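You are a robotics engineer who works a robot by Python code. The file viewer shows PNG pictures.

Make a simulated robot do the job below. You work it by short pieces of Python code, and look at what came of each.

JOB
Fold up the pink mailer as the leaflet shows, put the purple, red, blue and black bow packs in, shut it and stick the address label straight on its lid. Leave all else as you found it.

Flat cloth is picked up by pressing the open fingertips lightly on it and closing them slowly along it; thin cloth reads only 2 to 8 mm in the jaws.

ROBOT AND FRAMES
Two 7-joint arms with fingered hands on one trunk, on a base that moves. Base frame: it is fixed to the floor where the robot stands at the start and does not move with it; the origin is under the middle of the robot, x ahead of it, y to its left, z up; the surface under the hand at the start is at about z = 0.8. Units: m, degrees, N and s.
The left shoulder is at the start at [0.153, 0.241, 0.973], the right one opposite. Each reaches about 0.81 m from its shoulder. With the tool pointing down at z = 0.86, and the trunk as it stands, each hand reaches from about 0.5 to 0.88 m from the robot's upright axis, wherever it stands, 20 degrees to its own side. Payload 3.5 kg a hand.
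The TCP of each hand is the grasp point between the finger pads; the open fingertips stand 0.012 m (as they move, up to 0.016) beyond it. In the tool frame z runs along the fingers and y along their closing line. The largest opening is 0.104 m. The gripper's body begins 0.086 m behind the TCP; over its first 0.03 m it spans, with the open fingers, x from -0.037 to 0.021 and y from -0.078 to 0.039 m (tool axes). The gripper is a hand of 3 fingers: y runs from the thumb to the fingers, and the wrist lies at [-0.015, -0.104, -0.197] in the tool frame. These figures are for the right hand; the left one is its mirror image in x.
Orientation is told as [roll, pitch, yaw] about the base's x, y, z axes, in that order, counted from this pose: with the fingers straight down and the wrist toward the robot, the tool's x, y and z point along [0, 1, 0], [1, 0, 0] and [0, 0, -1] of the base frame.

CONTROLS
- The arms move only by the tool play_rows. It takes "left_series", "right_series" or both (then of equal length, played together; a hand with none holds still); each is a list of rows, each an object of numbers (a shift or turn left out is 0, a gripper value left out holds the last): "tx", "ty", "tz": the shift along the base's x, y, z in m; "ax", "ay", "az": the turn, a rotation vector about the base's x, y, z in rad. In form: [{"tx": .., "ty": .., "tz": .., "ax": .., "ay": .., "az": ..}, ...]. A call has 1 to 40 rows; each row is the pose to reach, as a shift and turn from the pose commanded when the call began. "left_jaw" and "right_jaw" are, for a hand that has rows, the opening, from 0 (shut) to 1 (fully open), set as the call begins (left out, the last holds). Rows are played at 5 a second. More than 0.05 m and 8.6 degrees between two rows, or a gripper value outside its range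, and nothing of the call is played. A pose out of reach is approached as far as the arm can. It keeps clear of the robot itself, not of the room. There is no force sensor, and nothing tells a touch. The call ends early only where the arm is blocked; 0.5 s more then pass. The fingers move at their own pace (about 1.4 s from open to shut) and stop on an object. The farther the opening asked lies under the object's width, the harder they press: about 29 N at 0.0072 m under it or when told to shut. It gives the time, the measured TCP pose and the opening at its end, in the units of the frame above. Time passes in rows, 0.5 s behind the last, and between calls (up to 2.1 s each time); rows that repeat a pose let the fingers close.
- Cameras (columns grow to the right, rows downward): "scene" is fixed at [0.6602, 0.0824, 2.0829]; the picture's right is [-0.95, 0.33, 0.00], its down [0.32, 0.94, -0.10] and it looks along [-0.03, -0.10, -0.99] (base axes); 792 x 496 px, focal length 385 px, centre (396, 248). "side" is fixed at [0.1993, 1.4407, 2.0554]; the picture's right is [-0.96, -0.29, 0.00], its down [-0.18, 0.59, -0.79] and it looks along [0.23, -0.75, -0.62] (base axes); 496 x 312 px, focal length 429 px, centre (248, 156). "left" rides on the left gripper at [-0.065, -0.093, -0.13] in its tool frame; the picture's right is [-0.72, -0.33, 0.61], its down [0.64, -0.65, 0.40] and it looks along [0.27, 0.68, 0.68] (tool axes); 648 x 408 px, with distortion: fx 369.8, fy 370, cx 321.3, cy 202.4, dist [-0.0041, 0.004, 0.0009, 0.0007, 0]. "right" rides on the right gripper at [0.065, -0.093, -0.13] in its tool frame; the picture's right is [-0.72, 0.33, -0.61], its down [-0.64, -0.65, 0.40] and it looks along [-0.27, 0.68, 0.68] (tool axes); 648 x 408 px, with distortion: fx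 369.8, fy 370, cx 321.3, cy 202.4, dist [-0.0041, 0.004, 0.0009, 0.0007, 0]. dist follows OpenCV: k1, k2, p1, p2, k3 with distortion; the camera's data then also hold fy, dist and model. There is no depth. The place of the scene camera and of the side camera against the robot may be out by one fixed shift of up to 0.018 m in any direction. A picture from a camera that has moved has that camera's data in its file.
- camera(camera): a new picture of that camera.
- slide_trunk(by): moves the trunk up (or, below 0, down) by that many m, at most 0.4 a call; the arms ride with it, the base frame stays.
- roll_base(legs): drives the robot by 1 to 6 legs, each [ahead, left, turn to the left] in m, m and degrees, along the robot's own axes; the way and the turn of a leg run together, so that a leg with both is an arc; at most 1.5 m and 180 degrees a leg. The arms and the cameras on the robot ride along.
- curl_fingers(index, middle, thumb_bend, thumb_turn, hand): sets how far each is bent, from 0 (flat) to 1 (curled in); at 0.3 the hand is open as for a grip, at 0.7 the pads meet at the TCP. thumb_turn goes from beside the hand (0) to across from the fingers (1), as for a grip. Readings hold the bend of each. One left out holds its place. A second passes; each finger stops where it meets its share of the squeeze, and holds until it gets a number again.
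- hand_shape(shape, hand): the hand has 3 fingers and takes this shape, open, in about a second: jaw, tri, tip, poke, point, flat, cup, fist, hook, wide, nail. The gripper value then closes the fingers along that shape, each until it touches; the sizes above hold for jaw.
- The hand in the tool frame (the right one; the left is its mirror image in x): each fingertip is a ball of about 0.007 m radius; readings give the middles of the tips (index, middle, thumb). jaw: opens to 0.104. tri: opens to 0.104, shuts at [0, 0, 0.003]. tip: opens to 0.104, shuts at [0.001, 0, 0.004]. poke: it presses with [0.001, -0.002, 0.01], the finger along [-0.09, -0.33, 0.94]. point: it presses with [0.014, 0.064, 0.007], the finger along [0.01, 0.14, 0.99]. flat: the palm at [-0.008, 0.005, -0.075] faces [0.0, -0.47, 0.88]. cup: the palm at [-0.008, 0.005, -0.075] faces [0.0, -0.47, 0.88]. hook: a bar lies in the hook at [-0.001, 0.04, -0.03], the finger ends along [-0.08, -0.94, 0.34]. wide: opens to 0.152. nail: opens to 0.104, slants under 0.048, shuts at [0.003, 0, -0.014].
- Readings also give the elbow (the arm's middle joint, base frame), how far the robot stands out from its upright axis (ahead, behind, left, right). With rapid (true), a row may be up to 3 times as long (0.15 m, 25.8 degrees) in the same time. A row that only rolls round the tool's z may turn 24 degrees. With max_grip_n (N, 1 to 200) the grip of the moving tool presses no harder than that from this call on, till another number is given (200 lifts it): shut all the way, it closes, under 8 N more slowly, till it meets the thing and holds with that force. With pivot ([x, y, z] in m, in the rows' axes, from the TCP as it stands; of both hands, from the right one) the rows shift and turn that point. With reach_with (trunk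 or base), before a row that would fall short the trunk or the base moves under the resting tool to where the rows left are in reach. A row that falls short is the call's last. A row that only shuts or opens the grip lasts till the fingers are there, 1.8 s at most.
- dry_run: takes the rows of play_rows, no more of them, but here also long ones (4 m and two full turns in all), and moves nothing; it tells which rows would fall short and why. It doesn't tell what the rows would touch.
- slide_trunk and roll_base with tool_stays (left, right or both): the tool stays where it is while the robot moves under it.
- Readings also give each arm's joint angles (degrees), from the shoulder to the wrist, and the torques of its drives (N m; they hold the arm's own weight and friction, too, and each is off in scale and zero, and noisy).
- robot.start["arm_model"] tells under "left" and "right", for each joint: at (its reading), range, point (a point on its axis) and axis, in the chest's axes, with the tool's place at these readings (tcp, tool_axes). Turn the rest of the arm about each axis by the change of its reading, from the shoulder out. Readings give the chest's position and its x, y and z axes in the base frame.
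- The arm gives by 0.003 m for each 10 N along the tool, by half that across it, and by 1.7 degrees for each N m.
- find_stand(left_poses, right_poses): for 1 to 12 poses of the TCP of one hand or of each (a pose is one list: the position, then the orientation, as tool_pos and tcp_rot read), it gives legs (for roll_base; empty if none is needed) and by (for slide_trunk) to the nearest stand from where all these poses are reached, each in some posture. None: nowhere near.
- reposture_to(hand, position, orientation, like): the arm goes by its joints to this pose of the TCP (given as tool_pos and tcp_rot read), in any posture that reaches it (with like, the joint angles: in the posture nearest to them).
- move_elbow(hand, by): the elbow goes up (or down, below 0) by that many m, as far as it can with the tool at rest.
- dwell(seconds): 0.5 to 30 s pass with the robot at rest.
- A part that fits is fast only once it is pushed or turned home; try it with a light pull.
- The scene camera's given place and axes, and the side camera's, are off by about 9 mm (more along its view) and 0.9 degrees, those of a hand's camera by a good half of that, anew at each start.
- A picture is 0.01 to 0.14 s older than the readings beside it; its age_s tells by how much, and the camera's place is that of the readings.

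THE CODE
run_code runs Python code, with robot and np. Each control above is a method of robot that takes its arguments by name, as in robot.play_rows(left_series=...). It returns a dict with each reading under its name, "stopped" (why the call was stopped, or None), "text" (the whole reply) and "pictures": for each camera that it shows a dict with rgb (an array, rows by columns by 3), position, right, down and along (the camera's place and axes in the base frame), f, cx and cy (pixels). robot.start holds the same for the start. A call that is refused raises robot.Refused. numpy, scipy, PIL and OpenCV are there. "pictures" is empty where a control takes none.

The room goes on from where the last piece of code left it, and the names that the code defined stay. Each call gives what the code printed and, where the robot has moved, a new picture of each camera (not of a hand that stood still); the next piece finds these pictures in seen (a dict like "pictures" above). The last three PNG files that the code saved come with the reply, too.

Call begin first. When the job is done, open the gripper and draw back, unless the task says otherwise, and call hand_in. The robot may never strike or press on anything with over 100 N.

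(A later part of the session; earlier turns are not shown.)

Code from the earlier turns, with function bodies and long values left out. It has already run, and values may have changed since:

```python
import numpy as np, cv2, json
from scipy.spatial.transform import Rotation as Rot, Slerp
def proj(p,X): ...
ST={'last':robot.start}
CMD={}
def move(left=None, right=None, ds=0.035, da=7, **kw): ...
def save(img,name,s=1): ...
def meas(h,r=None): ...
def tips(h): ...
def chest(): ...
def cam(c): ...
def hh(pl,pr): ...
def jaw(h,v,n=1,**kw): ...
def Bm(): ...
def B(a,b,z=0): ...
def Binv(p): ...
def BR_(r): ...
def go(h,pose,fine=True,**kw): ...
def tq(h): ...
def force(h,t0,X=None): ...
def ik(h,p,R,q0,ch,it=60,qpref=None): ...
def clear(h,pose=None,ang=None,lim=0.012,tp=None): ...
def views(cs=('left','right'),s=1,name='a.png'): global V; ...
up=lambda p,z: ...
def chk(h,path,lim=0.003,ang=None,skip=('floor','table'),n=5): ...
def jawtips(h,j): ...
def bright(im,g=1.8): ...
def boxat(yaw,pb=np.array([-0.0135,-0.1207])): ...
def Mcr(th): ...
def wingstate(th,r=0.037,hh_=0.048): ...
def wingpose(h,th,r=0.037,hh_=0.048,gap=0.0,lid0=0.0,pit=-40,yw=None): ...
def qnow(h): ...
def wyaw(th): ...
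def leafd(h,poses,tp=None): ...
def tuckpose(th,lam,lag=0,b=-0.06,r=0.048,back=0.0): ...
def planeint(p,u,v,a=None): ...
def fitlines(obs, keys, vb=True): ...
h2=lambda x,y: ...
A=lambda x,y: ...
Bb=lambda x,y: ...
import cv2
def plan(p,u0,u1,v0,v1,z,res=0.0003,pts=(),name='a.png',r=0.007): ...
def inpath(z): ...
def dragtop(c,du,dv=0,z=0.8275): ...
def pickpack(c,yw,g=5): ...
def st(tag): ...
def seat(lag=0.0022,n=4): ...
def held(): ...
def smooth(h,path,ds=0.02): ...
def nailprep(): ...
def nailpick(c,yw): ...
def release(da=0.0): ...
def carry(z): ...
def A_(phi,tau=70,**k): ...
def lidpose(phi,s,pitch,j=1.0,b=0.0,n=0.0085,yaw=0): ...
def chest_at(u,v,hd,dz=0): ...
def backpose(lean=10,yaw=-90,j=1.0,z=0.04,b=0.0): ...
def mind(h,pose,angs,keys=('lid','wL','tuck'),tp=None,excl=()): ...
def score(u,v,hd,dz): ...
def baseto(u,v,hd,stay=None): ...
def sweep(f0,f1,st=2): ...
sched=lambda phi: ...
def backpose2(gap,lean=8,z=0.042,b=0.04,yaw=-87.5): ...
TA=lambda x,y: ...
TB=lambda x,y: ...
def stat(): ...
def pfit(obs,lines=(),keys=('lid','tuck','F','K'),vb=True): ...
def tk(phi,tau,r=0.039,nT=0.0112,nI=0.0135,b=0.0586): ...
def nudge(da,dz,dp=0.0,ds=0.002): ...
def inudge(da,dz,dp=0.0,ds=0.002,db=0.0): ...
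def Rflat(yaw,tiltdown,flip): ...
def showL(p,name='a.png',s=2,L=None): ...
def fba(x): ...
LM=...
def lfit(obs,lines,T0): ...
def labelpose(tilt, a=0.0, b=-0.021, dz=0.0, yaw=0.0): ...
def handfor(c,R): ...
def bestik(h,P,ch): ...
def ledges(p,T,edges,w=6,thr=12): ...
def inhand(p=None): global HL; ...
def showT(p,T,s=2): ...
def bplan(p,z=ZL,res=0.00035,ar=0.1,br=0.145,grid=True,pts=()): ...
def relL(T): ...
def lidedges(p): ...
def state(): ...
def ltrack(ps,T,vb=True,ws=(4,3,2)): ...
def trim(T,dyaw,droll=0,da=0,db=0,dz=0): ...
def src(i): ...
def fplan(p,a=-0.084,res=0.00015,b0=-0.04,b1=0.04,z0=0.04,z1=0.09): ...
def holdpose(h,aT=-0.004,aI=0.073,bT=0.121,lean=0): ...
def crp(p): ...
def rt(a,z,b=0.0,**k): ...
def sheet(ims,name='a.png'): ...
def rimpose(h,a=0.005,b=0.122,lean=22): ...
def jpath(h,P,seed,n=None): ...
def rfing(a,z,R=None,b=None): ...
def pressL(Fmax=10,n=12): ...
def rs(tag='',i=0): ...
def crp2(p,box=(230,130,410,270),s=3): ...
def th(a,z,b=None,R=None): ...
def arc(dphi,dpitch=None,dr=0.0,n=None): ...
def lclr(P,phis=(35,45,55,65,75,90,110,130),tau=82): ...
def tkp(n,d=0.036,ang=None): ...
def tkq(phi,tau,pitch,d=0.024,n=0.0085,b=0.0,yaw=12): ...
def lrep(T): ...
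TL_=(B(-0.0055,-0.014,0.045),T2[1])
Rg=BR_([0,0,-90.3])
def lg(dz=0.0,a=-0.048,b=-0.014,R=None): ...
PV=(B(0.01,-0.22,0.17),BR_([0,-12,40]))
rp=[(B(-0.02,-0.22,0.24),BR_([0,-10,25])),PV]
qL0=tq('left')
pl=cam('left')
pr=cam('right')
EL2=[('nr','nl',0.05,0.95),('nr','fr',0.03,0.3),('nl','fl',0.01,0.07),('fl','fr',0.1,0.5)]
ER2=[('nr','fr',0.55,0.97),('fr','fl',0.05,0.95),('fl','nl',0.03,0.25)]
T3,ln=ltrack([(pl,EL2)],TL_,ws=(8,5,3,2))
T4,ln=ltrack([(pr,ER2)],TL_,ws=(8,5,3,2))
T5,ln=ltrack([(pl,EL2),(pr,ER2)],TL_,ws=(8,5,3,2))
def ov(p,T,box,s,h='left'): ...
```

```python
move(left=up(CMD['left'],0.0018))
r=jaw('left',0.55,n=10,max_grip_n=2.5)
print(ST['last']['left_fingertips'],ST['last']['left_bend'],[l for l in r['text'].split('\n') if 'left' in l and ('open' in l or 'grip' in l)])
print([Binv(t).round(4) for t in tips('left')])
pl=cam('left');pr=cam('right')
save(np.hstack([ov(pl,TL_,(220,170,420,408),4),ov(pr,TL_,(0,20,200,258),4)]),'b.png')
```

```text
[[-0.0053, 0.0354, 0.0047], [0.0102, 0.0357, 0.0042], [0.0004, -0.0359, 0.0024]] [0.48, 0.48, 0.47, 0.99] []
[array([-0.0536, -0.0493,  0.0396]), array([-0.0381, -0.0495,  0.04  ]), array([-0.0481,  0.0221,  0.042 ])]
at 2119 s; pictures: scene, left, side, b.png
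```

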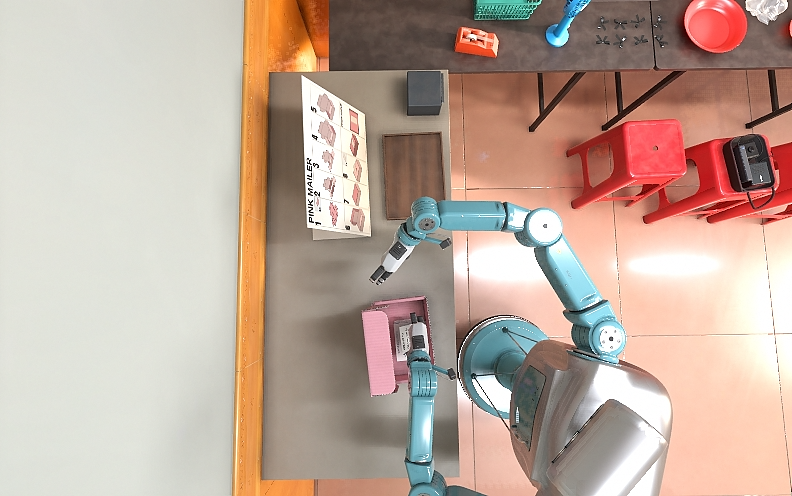

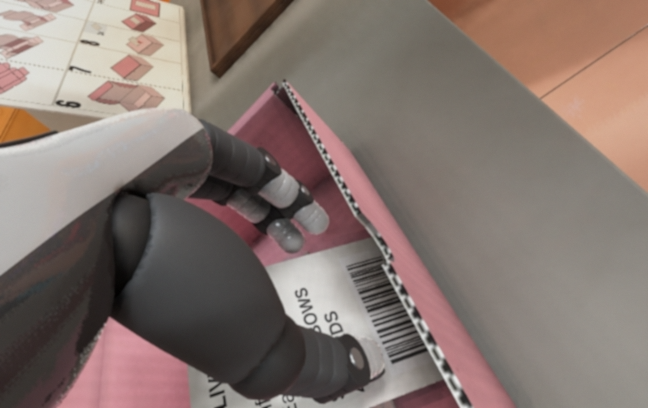

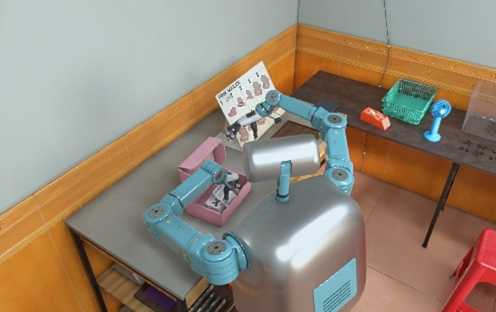

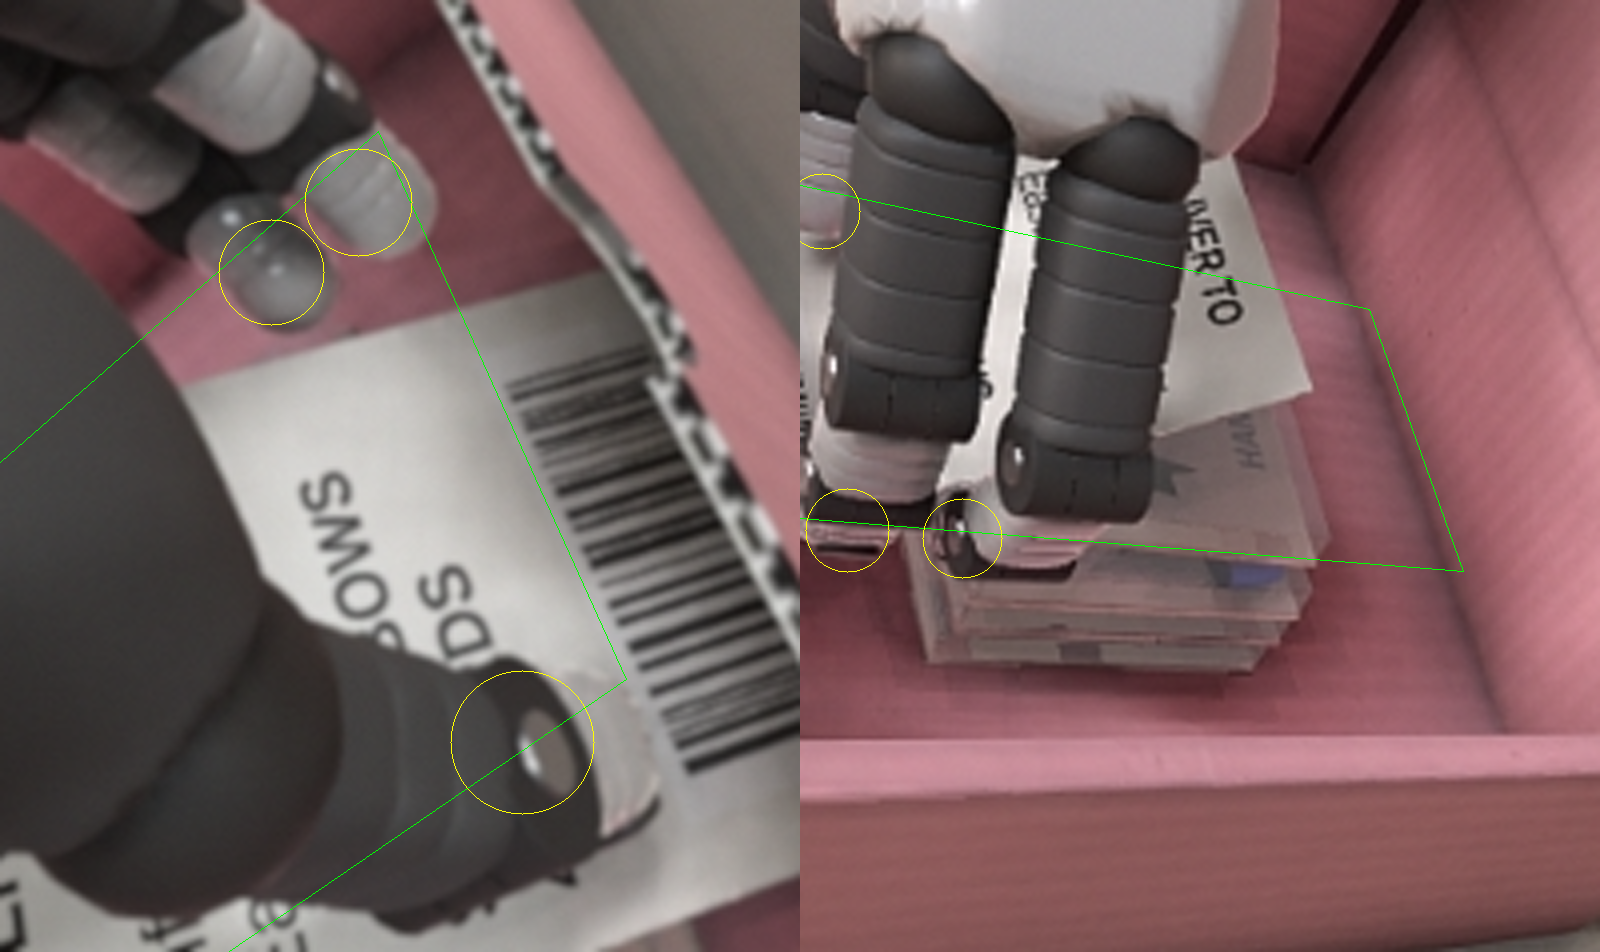

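```python
move(left=up(CMD['left'],0.012),ds=0.003)
p1=cam('left')
move(left=(CMD['left'][0]+Bm()@[-0.0,0.01,0.06],None),ds=0.012,left_jaw=0.9)
pl=cam('left');pr=cam('right')
save(np.hstack([p1['rgb'],pl['rgb']]),'c.png',1.3);views()
```

```text
at 2125 s; pictures: scene, left, side, c.png, a.png
```

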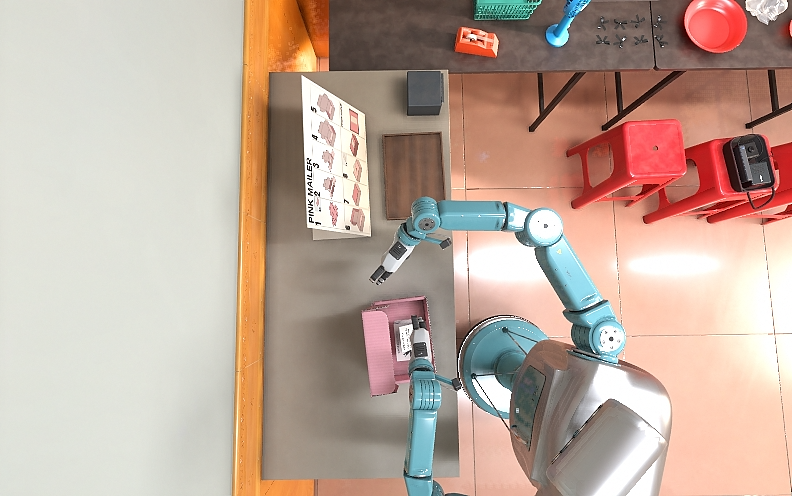

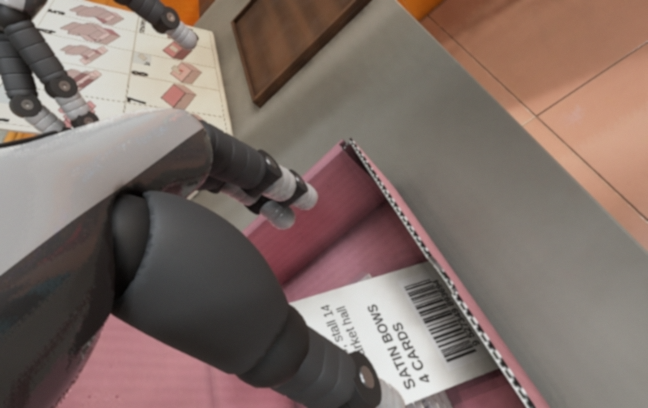

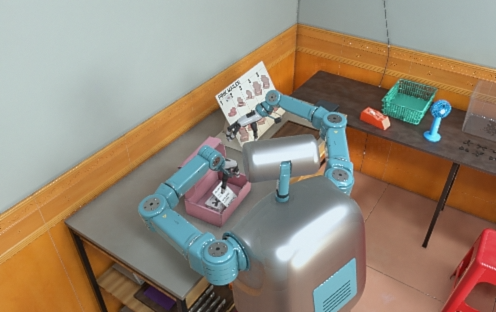

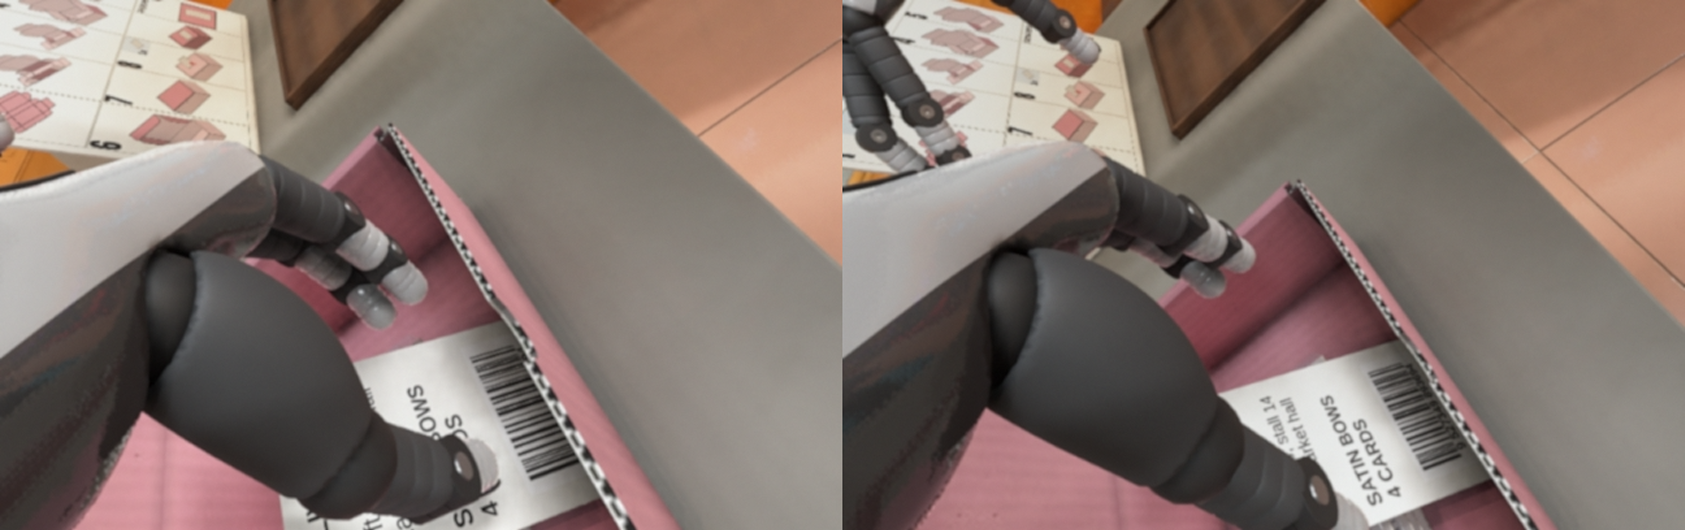

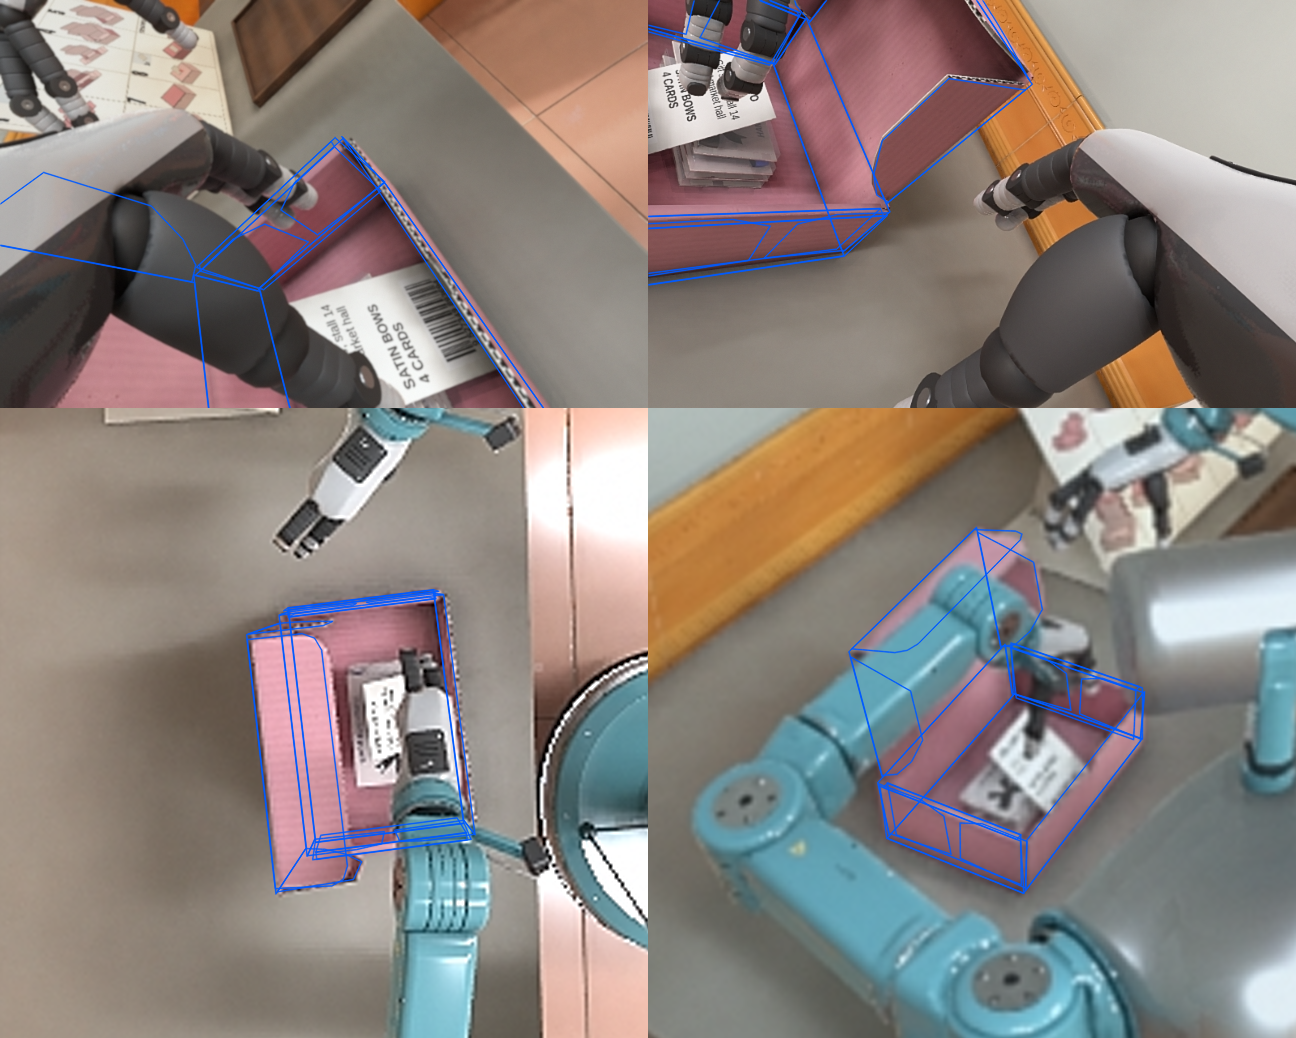

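```python
lp=[(B(-0.055,0.06,0.135),Rg),(B(-0.05,0.10,0.13),BR_([0,0,-60])),(B(-0.045,0.14,0.13),BR_([-10,0,-28]))]
rp=[(B(-0.04,-0.2,0.2),BR_([0,-10,20])),(B(-0.05,-0.125,0.2),BR_([0,-5,5]))]
if chk('left',lp,lim=0.012) and chk('right',rp,lim=0.015): move(left=lp);move(right=rp)
pl=cam('left');pr=cam('right');views()
save(np.hstack([pl['rgb'][:,324:],pr['rgb'][:,:324]]),'b.png',2.5)
```

```text
left contacts {} | every row is in reach
right contacts {} | every row is in reach
at 2132 s; pictures: scene, right, left, side, a.png, b.png
```

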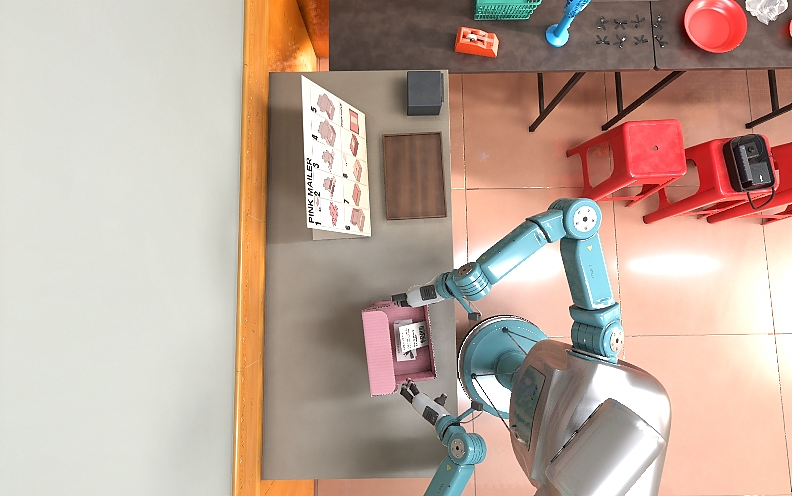

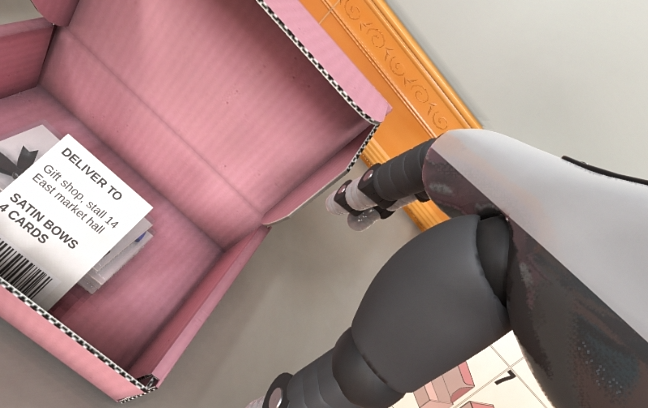

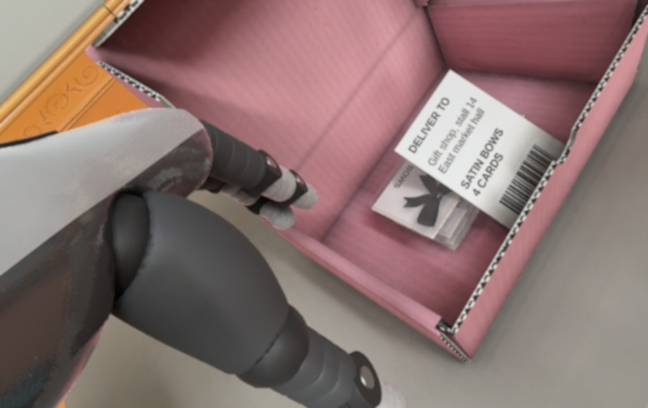

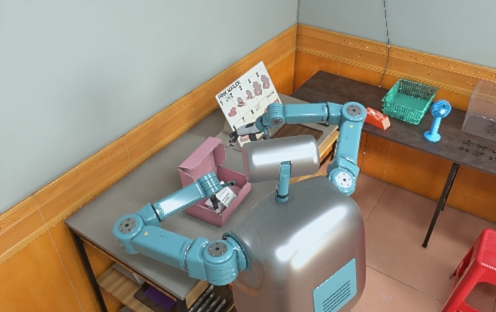

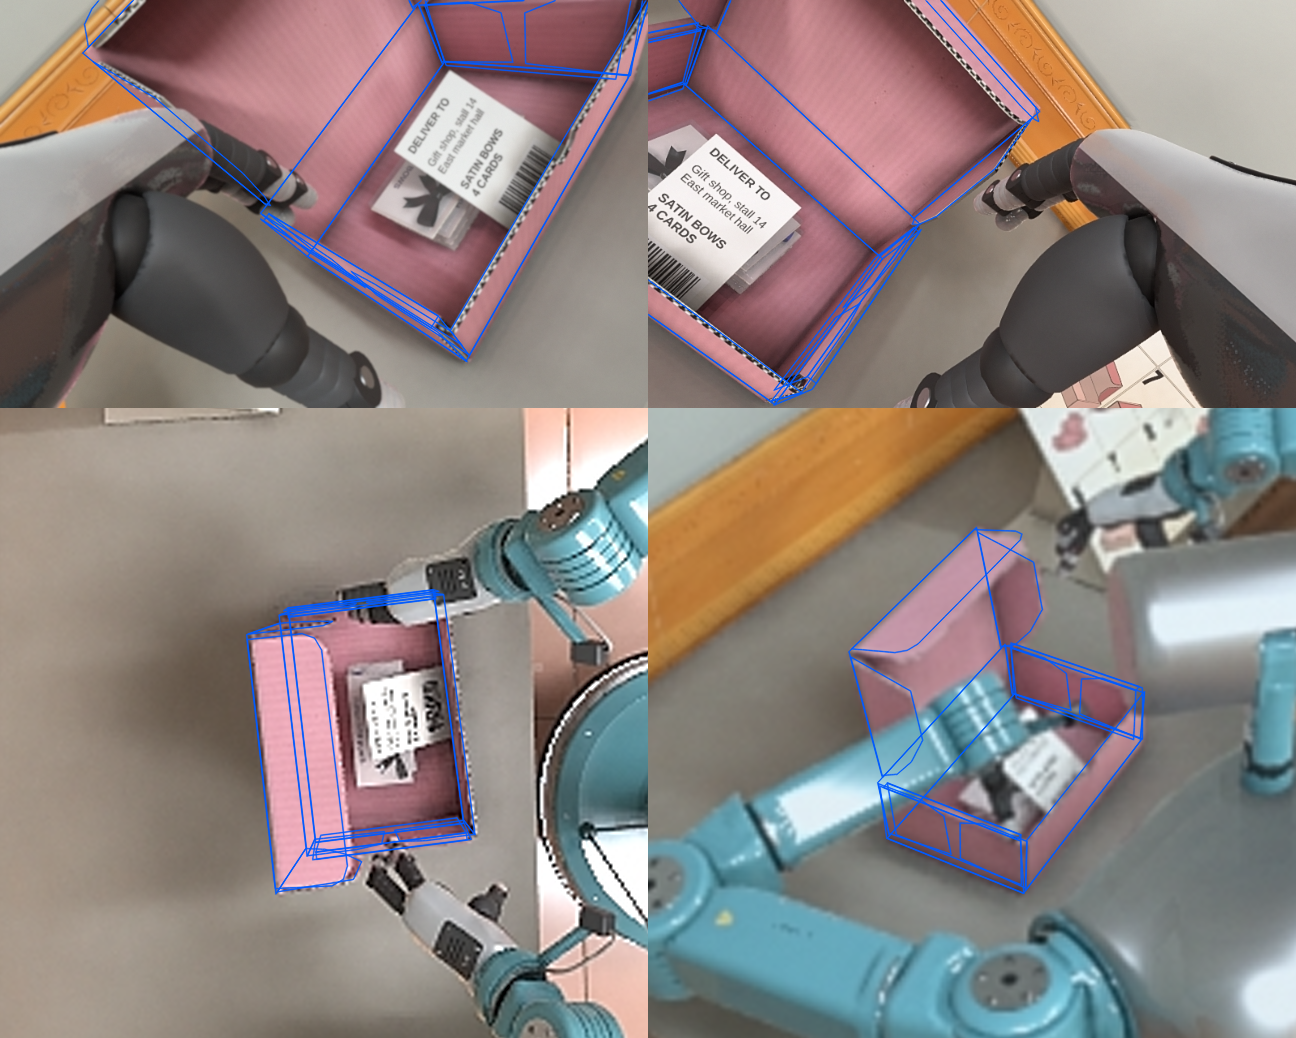

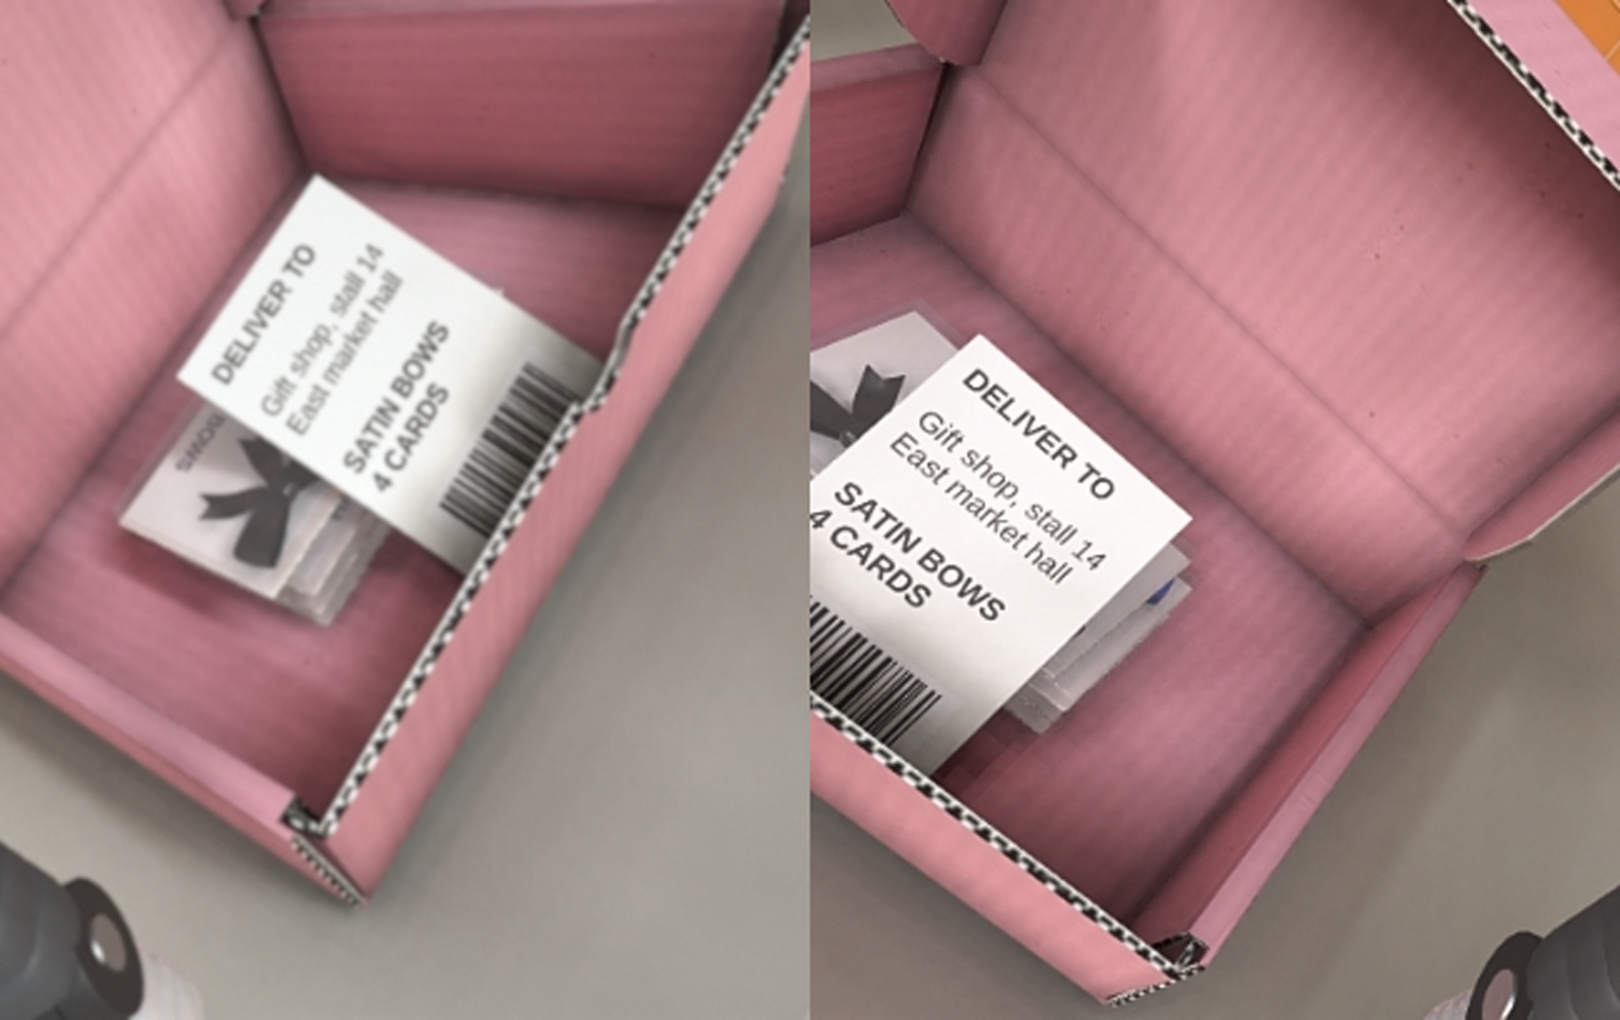

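```python
T0=(B(-0.035,-0.005,0.04),Bm()@Rot.from_euler('y',-35,degrees=True).as_matrix())
T,e=lfit([(pl,'fr',(450.5,69.3)),(pl,'fl',(394.9,150.1)),(pr,'fl',(67.3,133.7)),(pr,'fr',(152.9,206.9))],[(pl,'fl','nl',(324+464/2.5-.3,574/2.5-.3)),(pl,'fr','nr',(324+600/2.5-.3,361/2.5-.3)),(pr,'fr','nr',((935-810)/2.5-.3,773/2.5-.3))],T0);print(e);lrep(T)
T,ln=ltrack([(pl,[('fl','fr',.05,.95),('fl','nl',.03,.7),('fr','nr',.03,.7)]),(pr,[('fl','fr',.05,.95),('fl','nl',.03,.35),('fr','nr',.03,.7)])],T,ws=(3,2));lrep(T)
for k in LM: print(k,Binv(T[0]+T[1]@LM[k]).round(4))
TLn=T
save(np.hstack([bplan(pr,z=0.042),bplan(pl,z=0.042)]),'c.png')
```

```text
1.654821384787392
label box [-0.038  -0.0017  0.0427] [ -0.47 -40.     0.06]
label n 70 rms 0.19
label box [-0.0396 -0.0012  0.0425] [ -0.49 -39.64   0.  ]
fl [0.0044 0.0366 0.0785]
fr [ 0.004 -0.039  0.079]
nr [-0.0836 -0.039   0.0064]
nl [-0.0831  0.0366  0.0059]
at 2132 s; pictures: c.png
```

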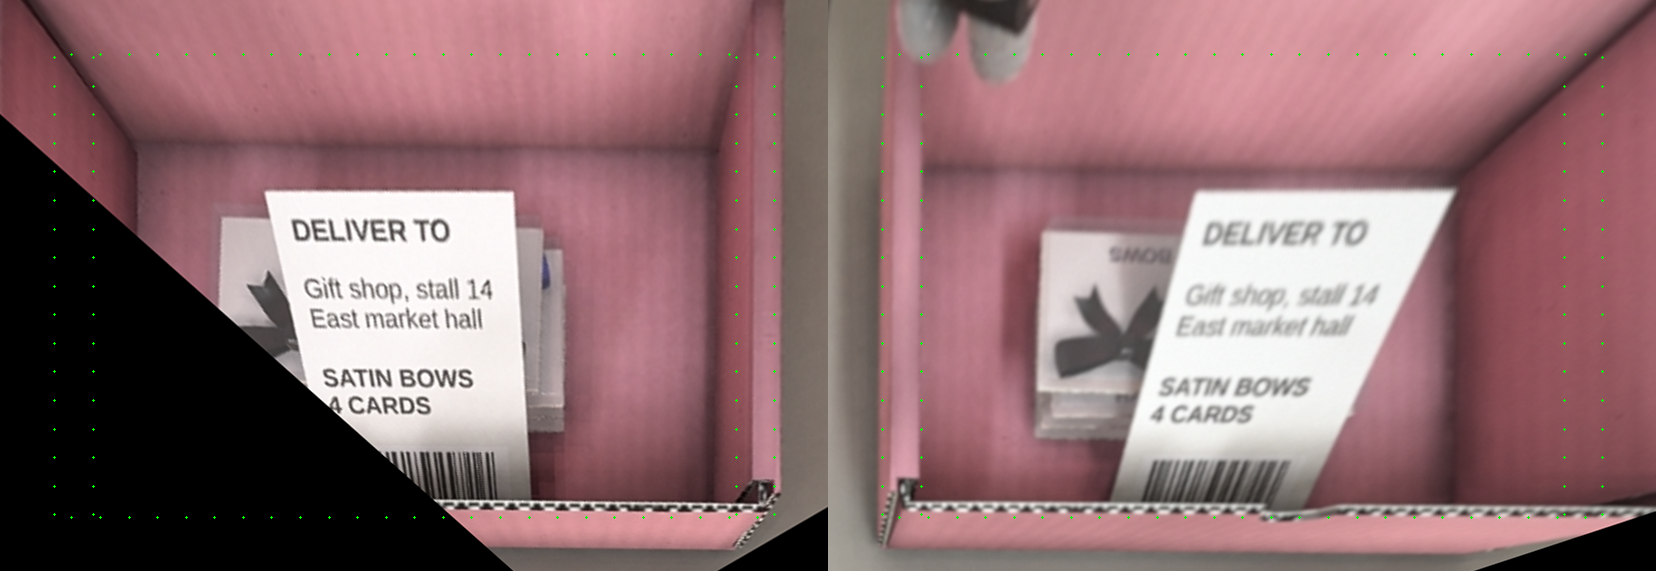

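```python
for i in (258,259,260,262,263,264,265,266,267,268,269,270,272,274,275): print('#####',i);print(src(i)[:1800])
tp3=jawtips('left',0.3);offF=tp3[:2].mean(0)
PB=np.array([-0.0805,0.004])  # bottom edge (a,z)
def lf(a,z,pitch=15,b=-0.001): 
    R=BR_([0,pitch,0]);return (B(a,b,z)-R@offF,R)
def onl(th_,r=0.101,n=0.0085,pitch=15):
    t=np.radians(th_);a,z=PB+r*np.array([np.cos(t),np.sin(t)])+n*np.array([np.sin(t),-np.cos(t)]);return lf(a,z,pitch)
lp=[lf(-0.01,0.125),lf(0.02,0.10),lf(0.02,0.066),onl(40),onl(55),onl(68)]
for P in lp: print(Binv(P[0]+P[1]@offF).round(3),clear('left',P,None,0.02,tp=tp3),round(hh(P,CMD['right']),3))
q=qnow('left')
for P in [(B(-0.04,0.08,0.13),BR_([0,5,-15]))]+lp:
    q,e=ik('left',*P,q,chest(),it=40);print(q.round(0),round(e,1))
```

```text
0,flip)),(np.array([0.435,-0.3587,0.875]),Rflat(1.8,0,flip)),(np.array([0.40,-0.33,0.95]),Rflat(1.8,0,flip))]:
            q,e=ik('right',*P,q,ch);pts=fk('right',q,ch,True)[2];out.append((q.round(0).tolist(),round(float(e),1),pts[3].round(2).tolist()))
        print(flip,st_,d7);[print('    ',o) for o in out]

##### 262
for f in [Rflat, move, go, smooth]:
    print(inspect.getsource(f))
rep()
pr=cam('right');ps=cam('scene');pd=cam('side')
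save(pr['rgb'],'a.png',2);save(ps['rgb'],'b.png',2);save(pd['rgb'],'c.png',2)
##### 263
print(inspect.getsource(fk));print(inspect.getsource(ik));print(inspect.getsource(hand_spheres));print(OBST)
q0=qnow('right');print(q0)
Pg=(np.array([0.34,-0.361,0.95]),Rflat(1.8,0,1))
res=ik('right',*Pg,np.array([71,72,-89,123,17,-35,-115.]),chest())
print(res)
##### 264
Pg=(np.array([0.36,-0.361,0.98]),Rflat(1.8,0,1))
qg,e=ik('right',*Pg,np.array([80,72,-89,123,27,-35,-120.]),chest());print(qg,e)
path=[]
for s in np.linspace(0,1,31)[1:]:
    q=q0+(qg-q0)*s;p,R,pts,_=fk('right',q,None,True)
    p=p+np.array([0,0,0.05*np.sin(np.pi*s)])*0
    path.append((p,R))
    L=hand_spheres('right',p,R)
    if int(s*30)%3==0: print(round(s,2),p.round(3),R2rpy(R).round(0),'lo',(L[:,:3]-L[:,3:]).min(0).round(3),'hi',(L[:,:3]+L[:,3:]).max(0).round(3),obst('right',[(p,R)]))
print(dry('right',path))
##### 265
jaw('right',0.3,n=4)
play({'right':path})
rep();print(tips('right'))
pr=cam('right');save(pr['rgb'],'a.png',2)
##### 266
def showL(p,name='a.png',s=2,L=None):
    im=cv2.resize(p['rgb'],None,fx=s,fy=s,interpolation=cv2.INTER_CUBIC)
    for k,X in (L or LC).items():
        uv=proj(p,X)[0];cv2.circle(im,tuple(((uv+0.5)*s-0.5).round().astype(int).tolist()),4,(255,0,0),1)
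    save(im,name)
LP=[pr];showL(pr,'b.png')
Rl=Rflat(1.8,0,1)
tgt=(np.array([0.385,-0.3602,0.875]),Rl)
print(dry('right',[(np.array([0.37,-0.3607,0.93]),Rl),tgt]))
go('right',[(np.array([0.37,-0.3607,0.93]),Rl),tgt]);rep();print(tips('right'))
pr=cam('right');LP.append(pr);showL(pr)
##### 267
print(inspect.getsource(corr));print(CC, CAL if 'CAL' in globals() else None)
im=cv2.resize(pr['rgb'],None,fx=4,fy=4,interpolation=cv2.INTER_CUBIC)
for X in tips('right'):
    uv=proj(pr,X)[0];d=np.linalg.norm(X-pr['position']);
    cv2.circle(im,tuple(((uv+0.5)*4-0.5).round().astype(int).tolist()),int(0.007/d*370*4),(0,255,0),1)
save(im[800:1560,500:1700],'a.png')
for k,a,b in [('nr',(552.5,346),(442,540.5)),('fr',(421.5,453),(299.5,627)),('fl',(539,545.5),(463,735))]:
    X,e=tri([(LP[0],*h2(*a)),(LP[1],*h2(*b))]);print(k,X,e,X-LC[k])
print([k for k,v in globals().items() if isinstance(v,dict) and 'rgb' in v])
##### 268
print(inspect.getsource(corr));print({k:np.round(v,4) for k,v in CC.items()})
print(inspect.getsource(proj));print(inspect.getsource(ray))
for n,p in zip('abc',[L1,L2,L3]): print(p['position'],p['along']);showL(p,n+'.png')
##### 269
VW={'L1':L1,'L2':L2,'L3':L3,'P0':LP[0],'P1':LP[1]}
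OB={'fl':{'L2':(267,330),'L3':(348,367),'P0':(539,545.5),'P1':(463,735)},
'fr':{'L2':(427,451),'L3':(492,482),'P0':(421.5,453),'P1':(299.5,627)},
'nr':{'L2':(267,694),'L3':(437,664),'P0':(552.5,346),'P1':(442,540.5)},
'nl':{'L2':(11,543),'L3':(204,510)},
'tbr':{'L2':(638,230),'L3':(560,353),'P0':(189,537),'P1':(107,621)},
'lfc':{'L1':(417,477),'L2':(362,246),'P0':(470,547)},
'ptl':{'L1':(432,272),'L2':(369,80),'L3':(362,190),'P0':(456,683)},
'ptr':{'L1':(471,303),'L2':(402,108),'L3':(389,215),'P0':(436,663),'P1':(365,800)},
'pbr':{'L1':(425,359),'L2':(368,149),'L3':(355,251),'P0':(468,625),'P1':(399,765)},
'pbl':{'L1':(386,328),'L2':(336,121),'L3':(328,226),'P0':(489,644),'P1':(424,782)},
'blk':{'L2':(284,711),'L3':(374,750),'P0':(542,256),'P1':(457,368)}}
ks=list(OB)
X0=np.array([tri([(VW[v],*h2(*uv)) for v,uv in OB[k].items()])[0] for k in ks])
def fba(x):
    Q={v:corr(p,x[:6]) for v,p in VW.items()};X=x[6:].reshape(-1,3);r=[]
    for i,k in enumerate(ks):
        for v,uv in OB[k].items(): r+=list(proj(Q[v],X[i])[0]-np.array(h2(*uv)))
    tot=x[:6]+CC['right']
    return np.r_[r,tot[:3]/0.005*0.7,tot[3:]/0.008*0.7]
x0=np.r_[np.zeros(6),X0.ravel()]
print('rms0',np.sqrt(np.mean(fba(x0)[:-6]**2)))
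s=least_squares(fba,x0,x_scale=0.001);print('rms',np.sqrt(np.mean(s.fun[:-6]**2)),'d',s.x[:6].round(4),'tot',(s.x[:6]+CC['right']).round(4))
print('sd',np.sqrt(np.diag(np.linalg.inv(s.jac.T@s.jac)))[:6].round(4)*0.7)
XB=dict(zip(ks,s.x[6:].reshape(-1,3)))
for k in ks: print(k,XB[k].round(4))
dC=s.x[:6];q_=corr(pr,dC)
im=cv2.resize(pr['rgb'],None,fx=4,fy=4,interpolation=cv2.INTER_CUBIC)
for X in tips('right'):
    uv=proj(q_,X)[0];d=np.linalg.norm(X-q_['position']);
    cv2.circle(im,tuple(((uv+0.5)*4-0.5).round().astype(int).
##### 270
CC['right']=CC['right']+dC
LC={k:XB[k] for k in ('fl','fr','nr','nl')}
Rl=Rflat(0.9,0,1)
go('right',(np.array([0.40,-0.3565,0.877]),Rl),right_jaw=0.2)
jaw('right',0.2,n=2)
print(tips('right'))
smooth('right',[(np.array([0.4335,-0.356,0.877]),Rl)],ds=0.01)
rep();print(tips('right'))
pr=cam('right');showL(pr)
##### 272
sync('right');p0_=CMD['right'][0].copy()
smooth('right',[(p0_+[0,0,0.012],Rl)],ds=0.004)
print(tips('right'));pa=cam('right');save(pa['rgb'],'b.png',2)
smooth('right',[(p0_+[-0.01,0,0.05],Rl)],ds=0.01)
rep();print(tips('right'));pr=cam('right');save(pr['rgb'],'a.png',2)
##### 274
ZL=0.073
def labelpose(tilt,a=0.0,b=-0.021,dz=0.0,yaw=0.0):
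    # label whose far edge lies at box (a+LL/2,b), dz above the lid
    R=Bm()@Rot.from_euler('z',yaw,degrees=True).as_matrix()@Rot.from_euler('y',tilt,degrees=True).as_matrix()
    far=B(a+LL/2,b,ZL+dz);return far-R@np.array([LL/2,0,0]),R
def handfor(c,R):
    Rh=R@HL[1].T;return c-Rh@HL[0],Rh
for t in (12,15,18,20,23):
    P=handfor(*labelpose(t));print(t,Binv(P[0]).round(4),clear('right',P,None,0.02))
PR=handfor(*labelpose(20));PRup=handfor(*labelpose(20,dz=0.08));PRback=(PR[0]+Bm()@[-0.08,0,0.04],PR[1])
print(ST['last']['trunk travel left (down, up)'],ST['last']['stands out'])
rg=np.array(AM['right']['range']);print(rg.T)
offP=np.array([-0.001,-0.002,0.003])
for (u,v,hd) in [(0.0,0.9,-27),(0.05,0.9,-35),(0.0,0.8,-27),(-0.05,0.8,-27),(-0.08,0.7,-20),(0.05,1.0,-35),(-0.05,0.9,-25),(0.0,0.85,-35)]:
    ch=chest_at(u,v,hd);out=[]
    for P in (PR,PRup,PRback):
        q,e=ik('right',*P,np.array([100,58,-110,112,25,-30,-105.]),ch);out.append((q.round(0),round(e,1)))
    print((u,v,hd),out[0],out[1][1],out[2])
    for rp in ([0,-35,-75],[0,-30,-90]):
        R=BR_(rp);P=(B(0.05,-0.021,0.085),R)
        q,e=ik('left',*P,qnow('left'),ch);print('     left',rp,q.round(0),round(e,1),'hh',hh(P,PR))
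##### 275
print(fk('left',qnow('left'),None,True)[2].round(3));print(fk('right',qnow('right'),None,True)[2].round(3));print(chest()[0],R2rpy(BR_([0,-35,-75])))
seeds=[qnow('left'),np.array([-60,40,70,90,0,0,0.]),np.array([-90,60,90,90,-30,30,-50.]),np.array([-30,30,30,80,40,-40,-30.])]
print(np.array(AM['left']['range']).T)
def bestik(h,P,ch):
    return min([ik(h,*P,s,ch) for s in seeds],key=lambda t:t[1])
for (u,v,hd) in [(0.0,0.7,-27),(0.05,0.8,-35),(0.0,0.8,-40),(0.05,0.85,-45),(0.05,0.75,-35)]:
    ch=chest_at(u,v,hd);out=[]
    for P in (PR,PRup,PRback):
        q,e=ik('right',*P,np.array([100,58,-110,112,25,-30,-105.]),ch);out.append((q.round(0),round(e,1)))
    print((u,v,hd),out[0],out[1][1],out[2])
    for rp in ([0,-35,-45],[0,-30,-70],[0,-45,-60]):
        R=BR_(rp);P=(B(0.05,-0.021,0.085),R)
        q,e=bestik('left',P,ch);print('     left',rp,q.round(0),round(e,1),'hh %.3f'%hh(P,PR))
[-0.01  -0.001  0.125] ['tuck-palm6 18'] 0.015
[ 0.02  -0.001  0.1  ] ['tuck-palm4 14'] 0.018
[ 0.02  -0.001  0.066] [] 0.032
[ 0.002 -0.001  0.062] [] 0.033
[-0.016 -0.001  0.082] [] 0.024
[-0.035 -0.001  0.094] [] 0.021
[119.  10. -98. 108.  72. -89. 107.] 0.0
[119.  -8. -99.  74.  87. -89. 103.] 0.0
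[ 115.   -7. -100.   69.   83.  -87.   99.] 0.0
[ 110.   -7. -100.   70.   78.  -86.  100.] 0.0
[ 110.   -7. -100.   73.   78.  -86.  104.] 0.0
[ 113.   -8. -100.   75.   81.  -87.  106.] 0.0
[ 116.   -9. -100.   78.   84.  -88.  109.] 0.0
at 2132 s; pictures: none, as the robot has not moved
```

```python
PV=(B(-0.02,-0.21,0.175),BR_([0,-14,45]))
rp=[(B(-0.04,-0.2,0.2),BR_([0,-10,20])),PV]
assert chk('right',rp,lim=0.02);move(right=rp)
def lf(a,z,pitch=12,b=-0.001): 
    R=BR_([0,pitch,0]);return (B(a,b,z)-R@offF,R)
def onl(th_,r=0.100,n=0.0085,pitch=12):
    t=np.radians(th_);a,z=PB+r*np.array([np.cos(t),np.sin(t)])+n*np.array([np.sin(t),-np.cos(t)]);return lf(a,z,pitch)
jaw('left',0.3,n=5,max_grip_n=14)
lp=[(B(-0.045,0.08,0.13),BR_([0,5,-15])),lf(-0.012,0.122),lf(0.02,0.105)]
assert chk('left',lp+[lf(0.02,0.066)],lim=0.012)
move(left=lp[:2]);go('left',lp[2],ds=0.015)
print([Binv(t).round(4) for t in tips('left')])
pl=cam('left');pr=cam('right');save(np.hstack([ov(pl,TLn,(170,150,470,408),3),ov(pr,TLn,(0,0,300,258),3)]),'b.png')
```

```text
right contacts {} | every row is in reach
left contacts {} | every row is in reach
[array([ 0.02  , -0.0086,  0.1052]), array([0.0205, 0.0082, 0.1067]), array([-0.026 , -0.0034,  0.1164])]
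at 2142 s; pictures: scene, right, left, side, b.png
```

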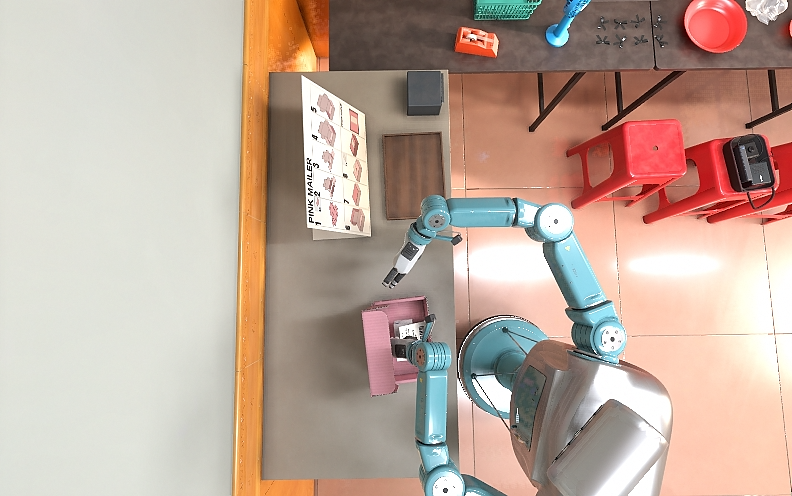

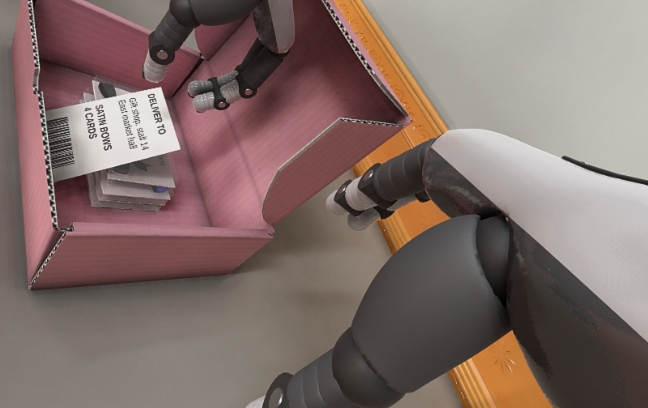

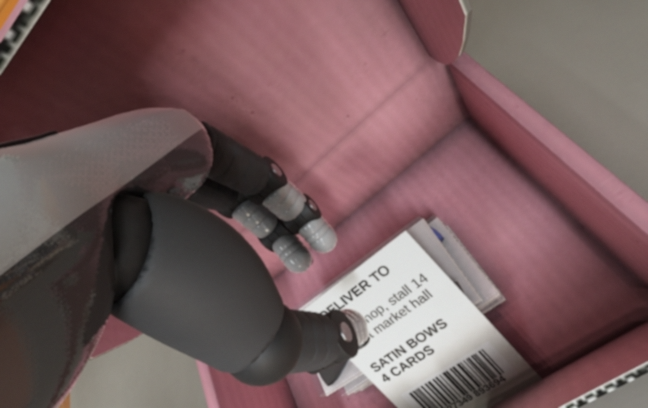

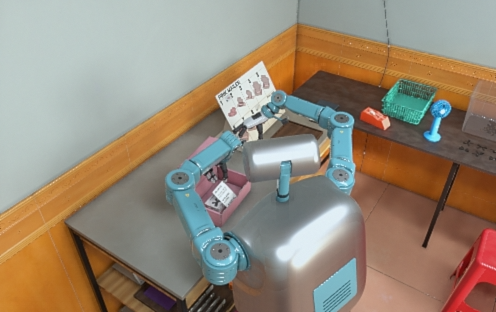

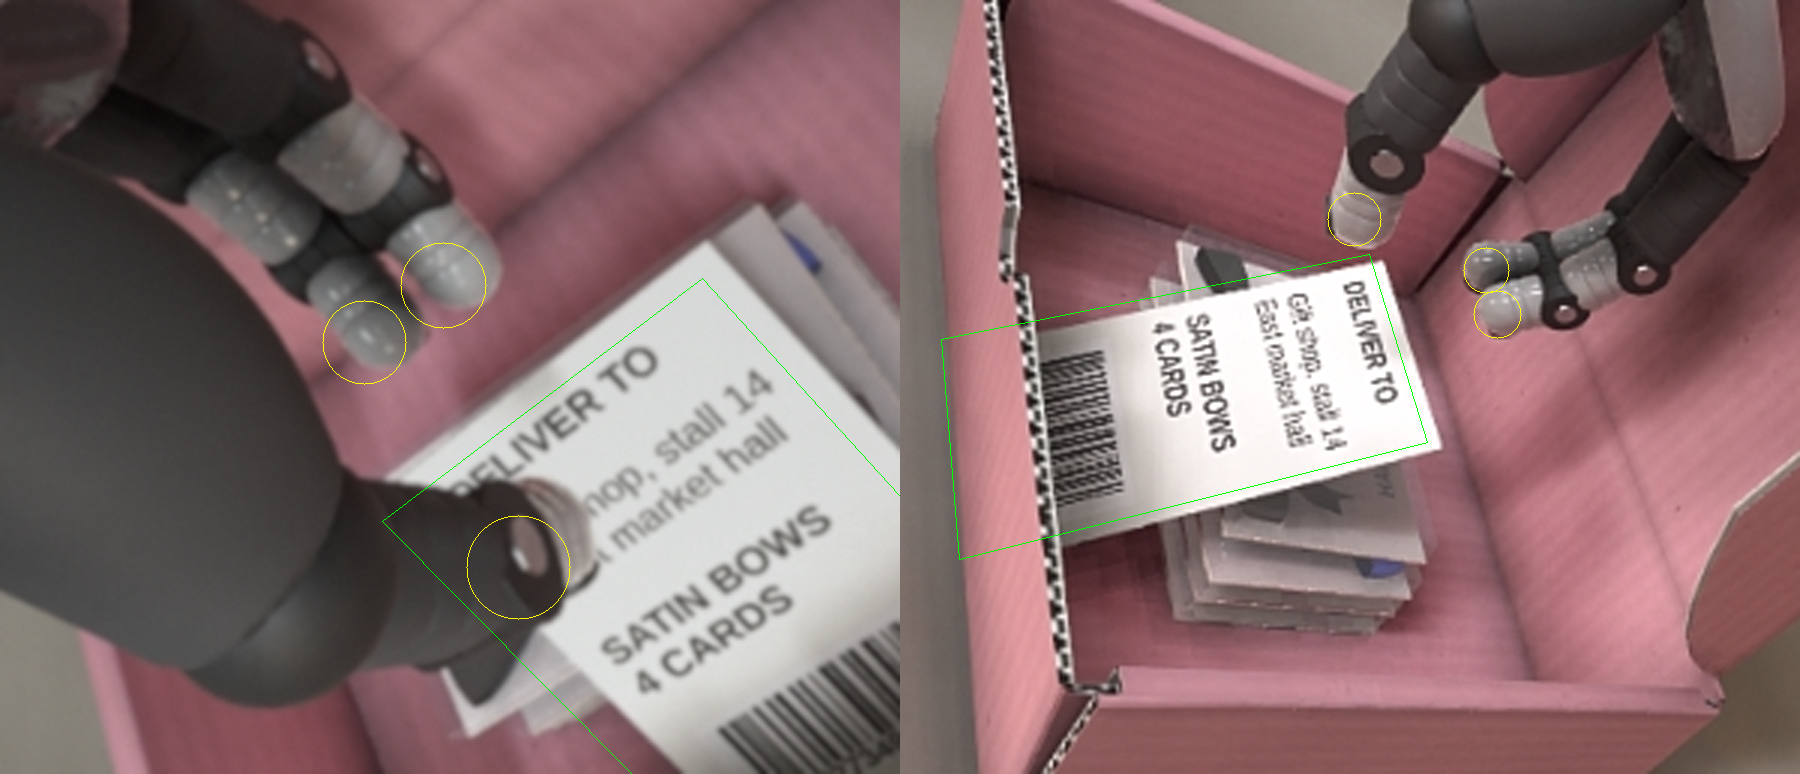

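```python
PB=np.array([-0.078,0.004])
go('left',[lf(0.024,0.098),lf(0.024,0.066)],ds=0.01)
ims=[cam('right')['rgb'][:260,:300]]
move(left=[lf(0.012,0.061),onl(40)],ds=0.004);ims.append(cam('right')['rgb'][:260,:300])
move(left=[onl(t) for t in np.arange(42,57,2)]);ims.append(cam('right')['rgb'][:260,:300])
save(np.hstack(ims),'b.png',2);print([Binv(t).round(4) for t in tips('left')])
```

```text
[array([-0.0155, -0.009 ,  0.0824]), array([-0.015 ,  0.0078,  0.0839]), array([-0.0615, -0.0037,  0.0936])]
at 2150 s; pictures: scene, left, side, b.png
```

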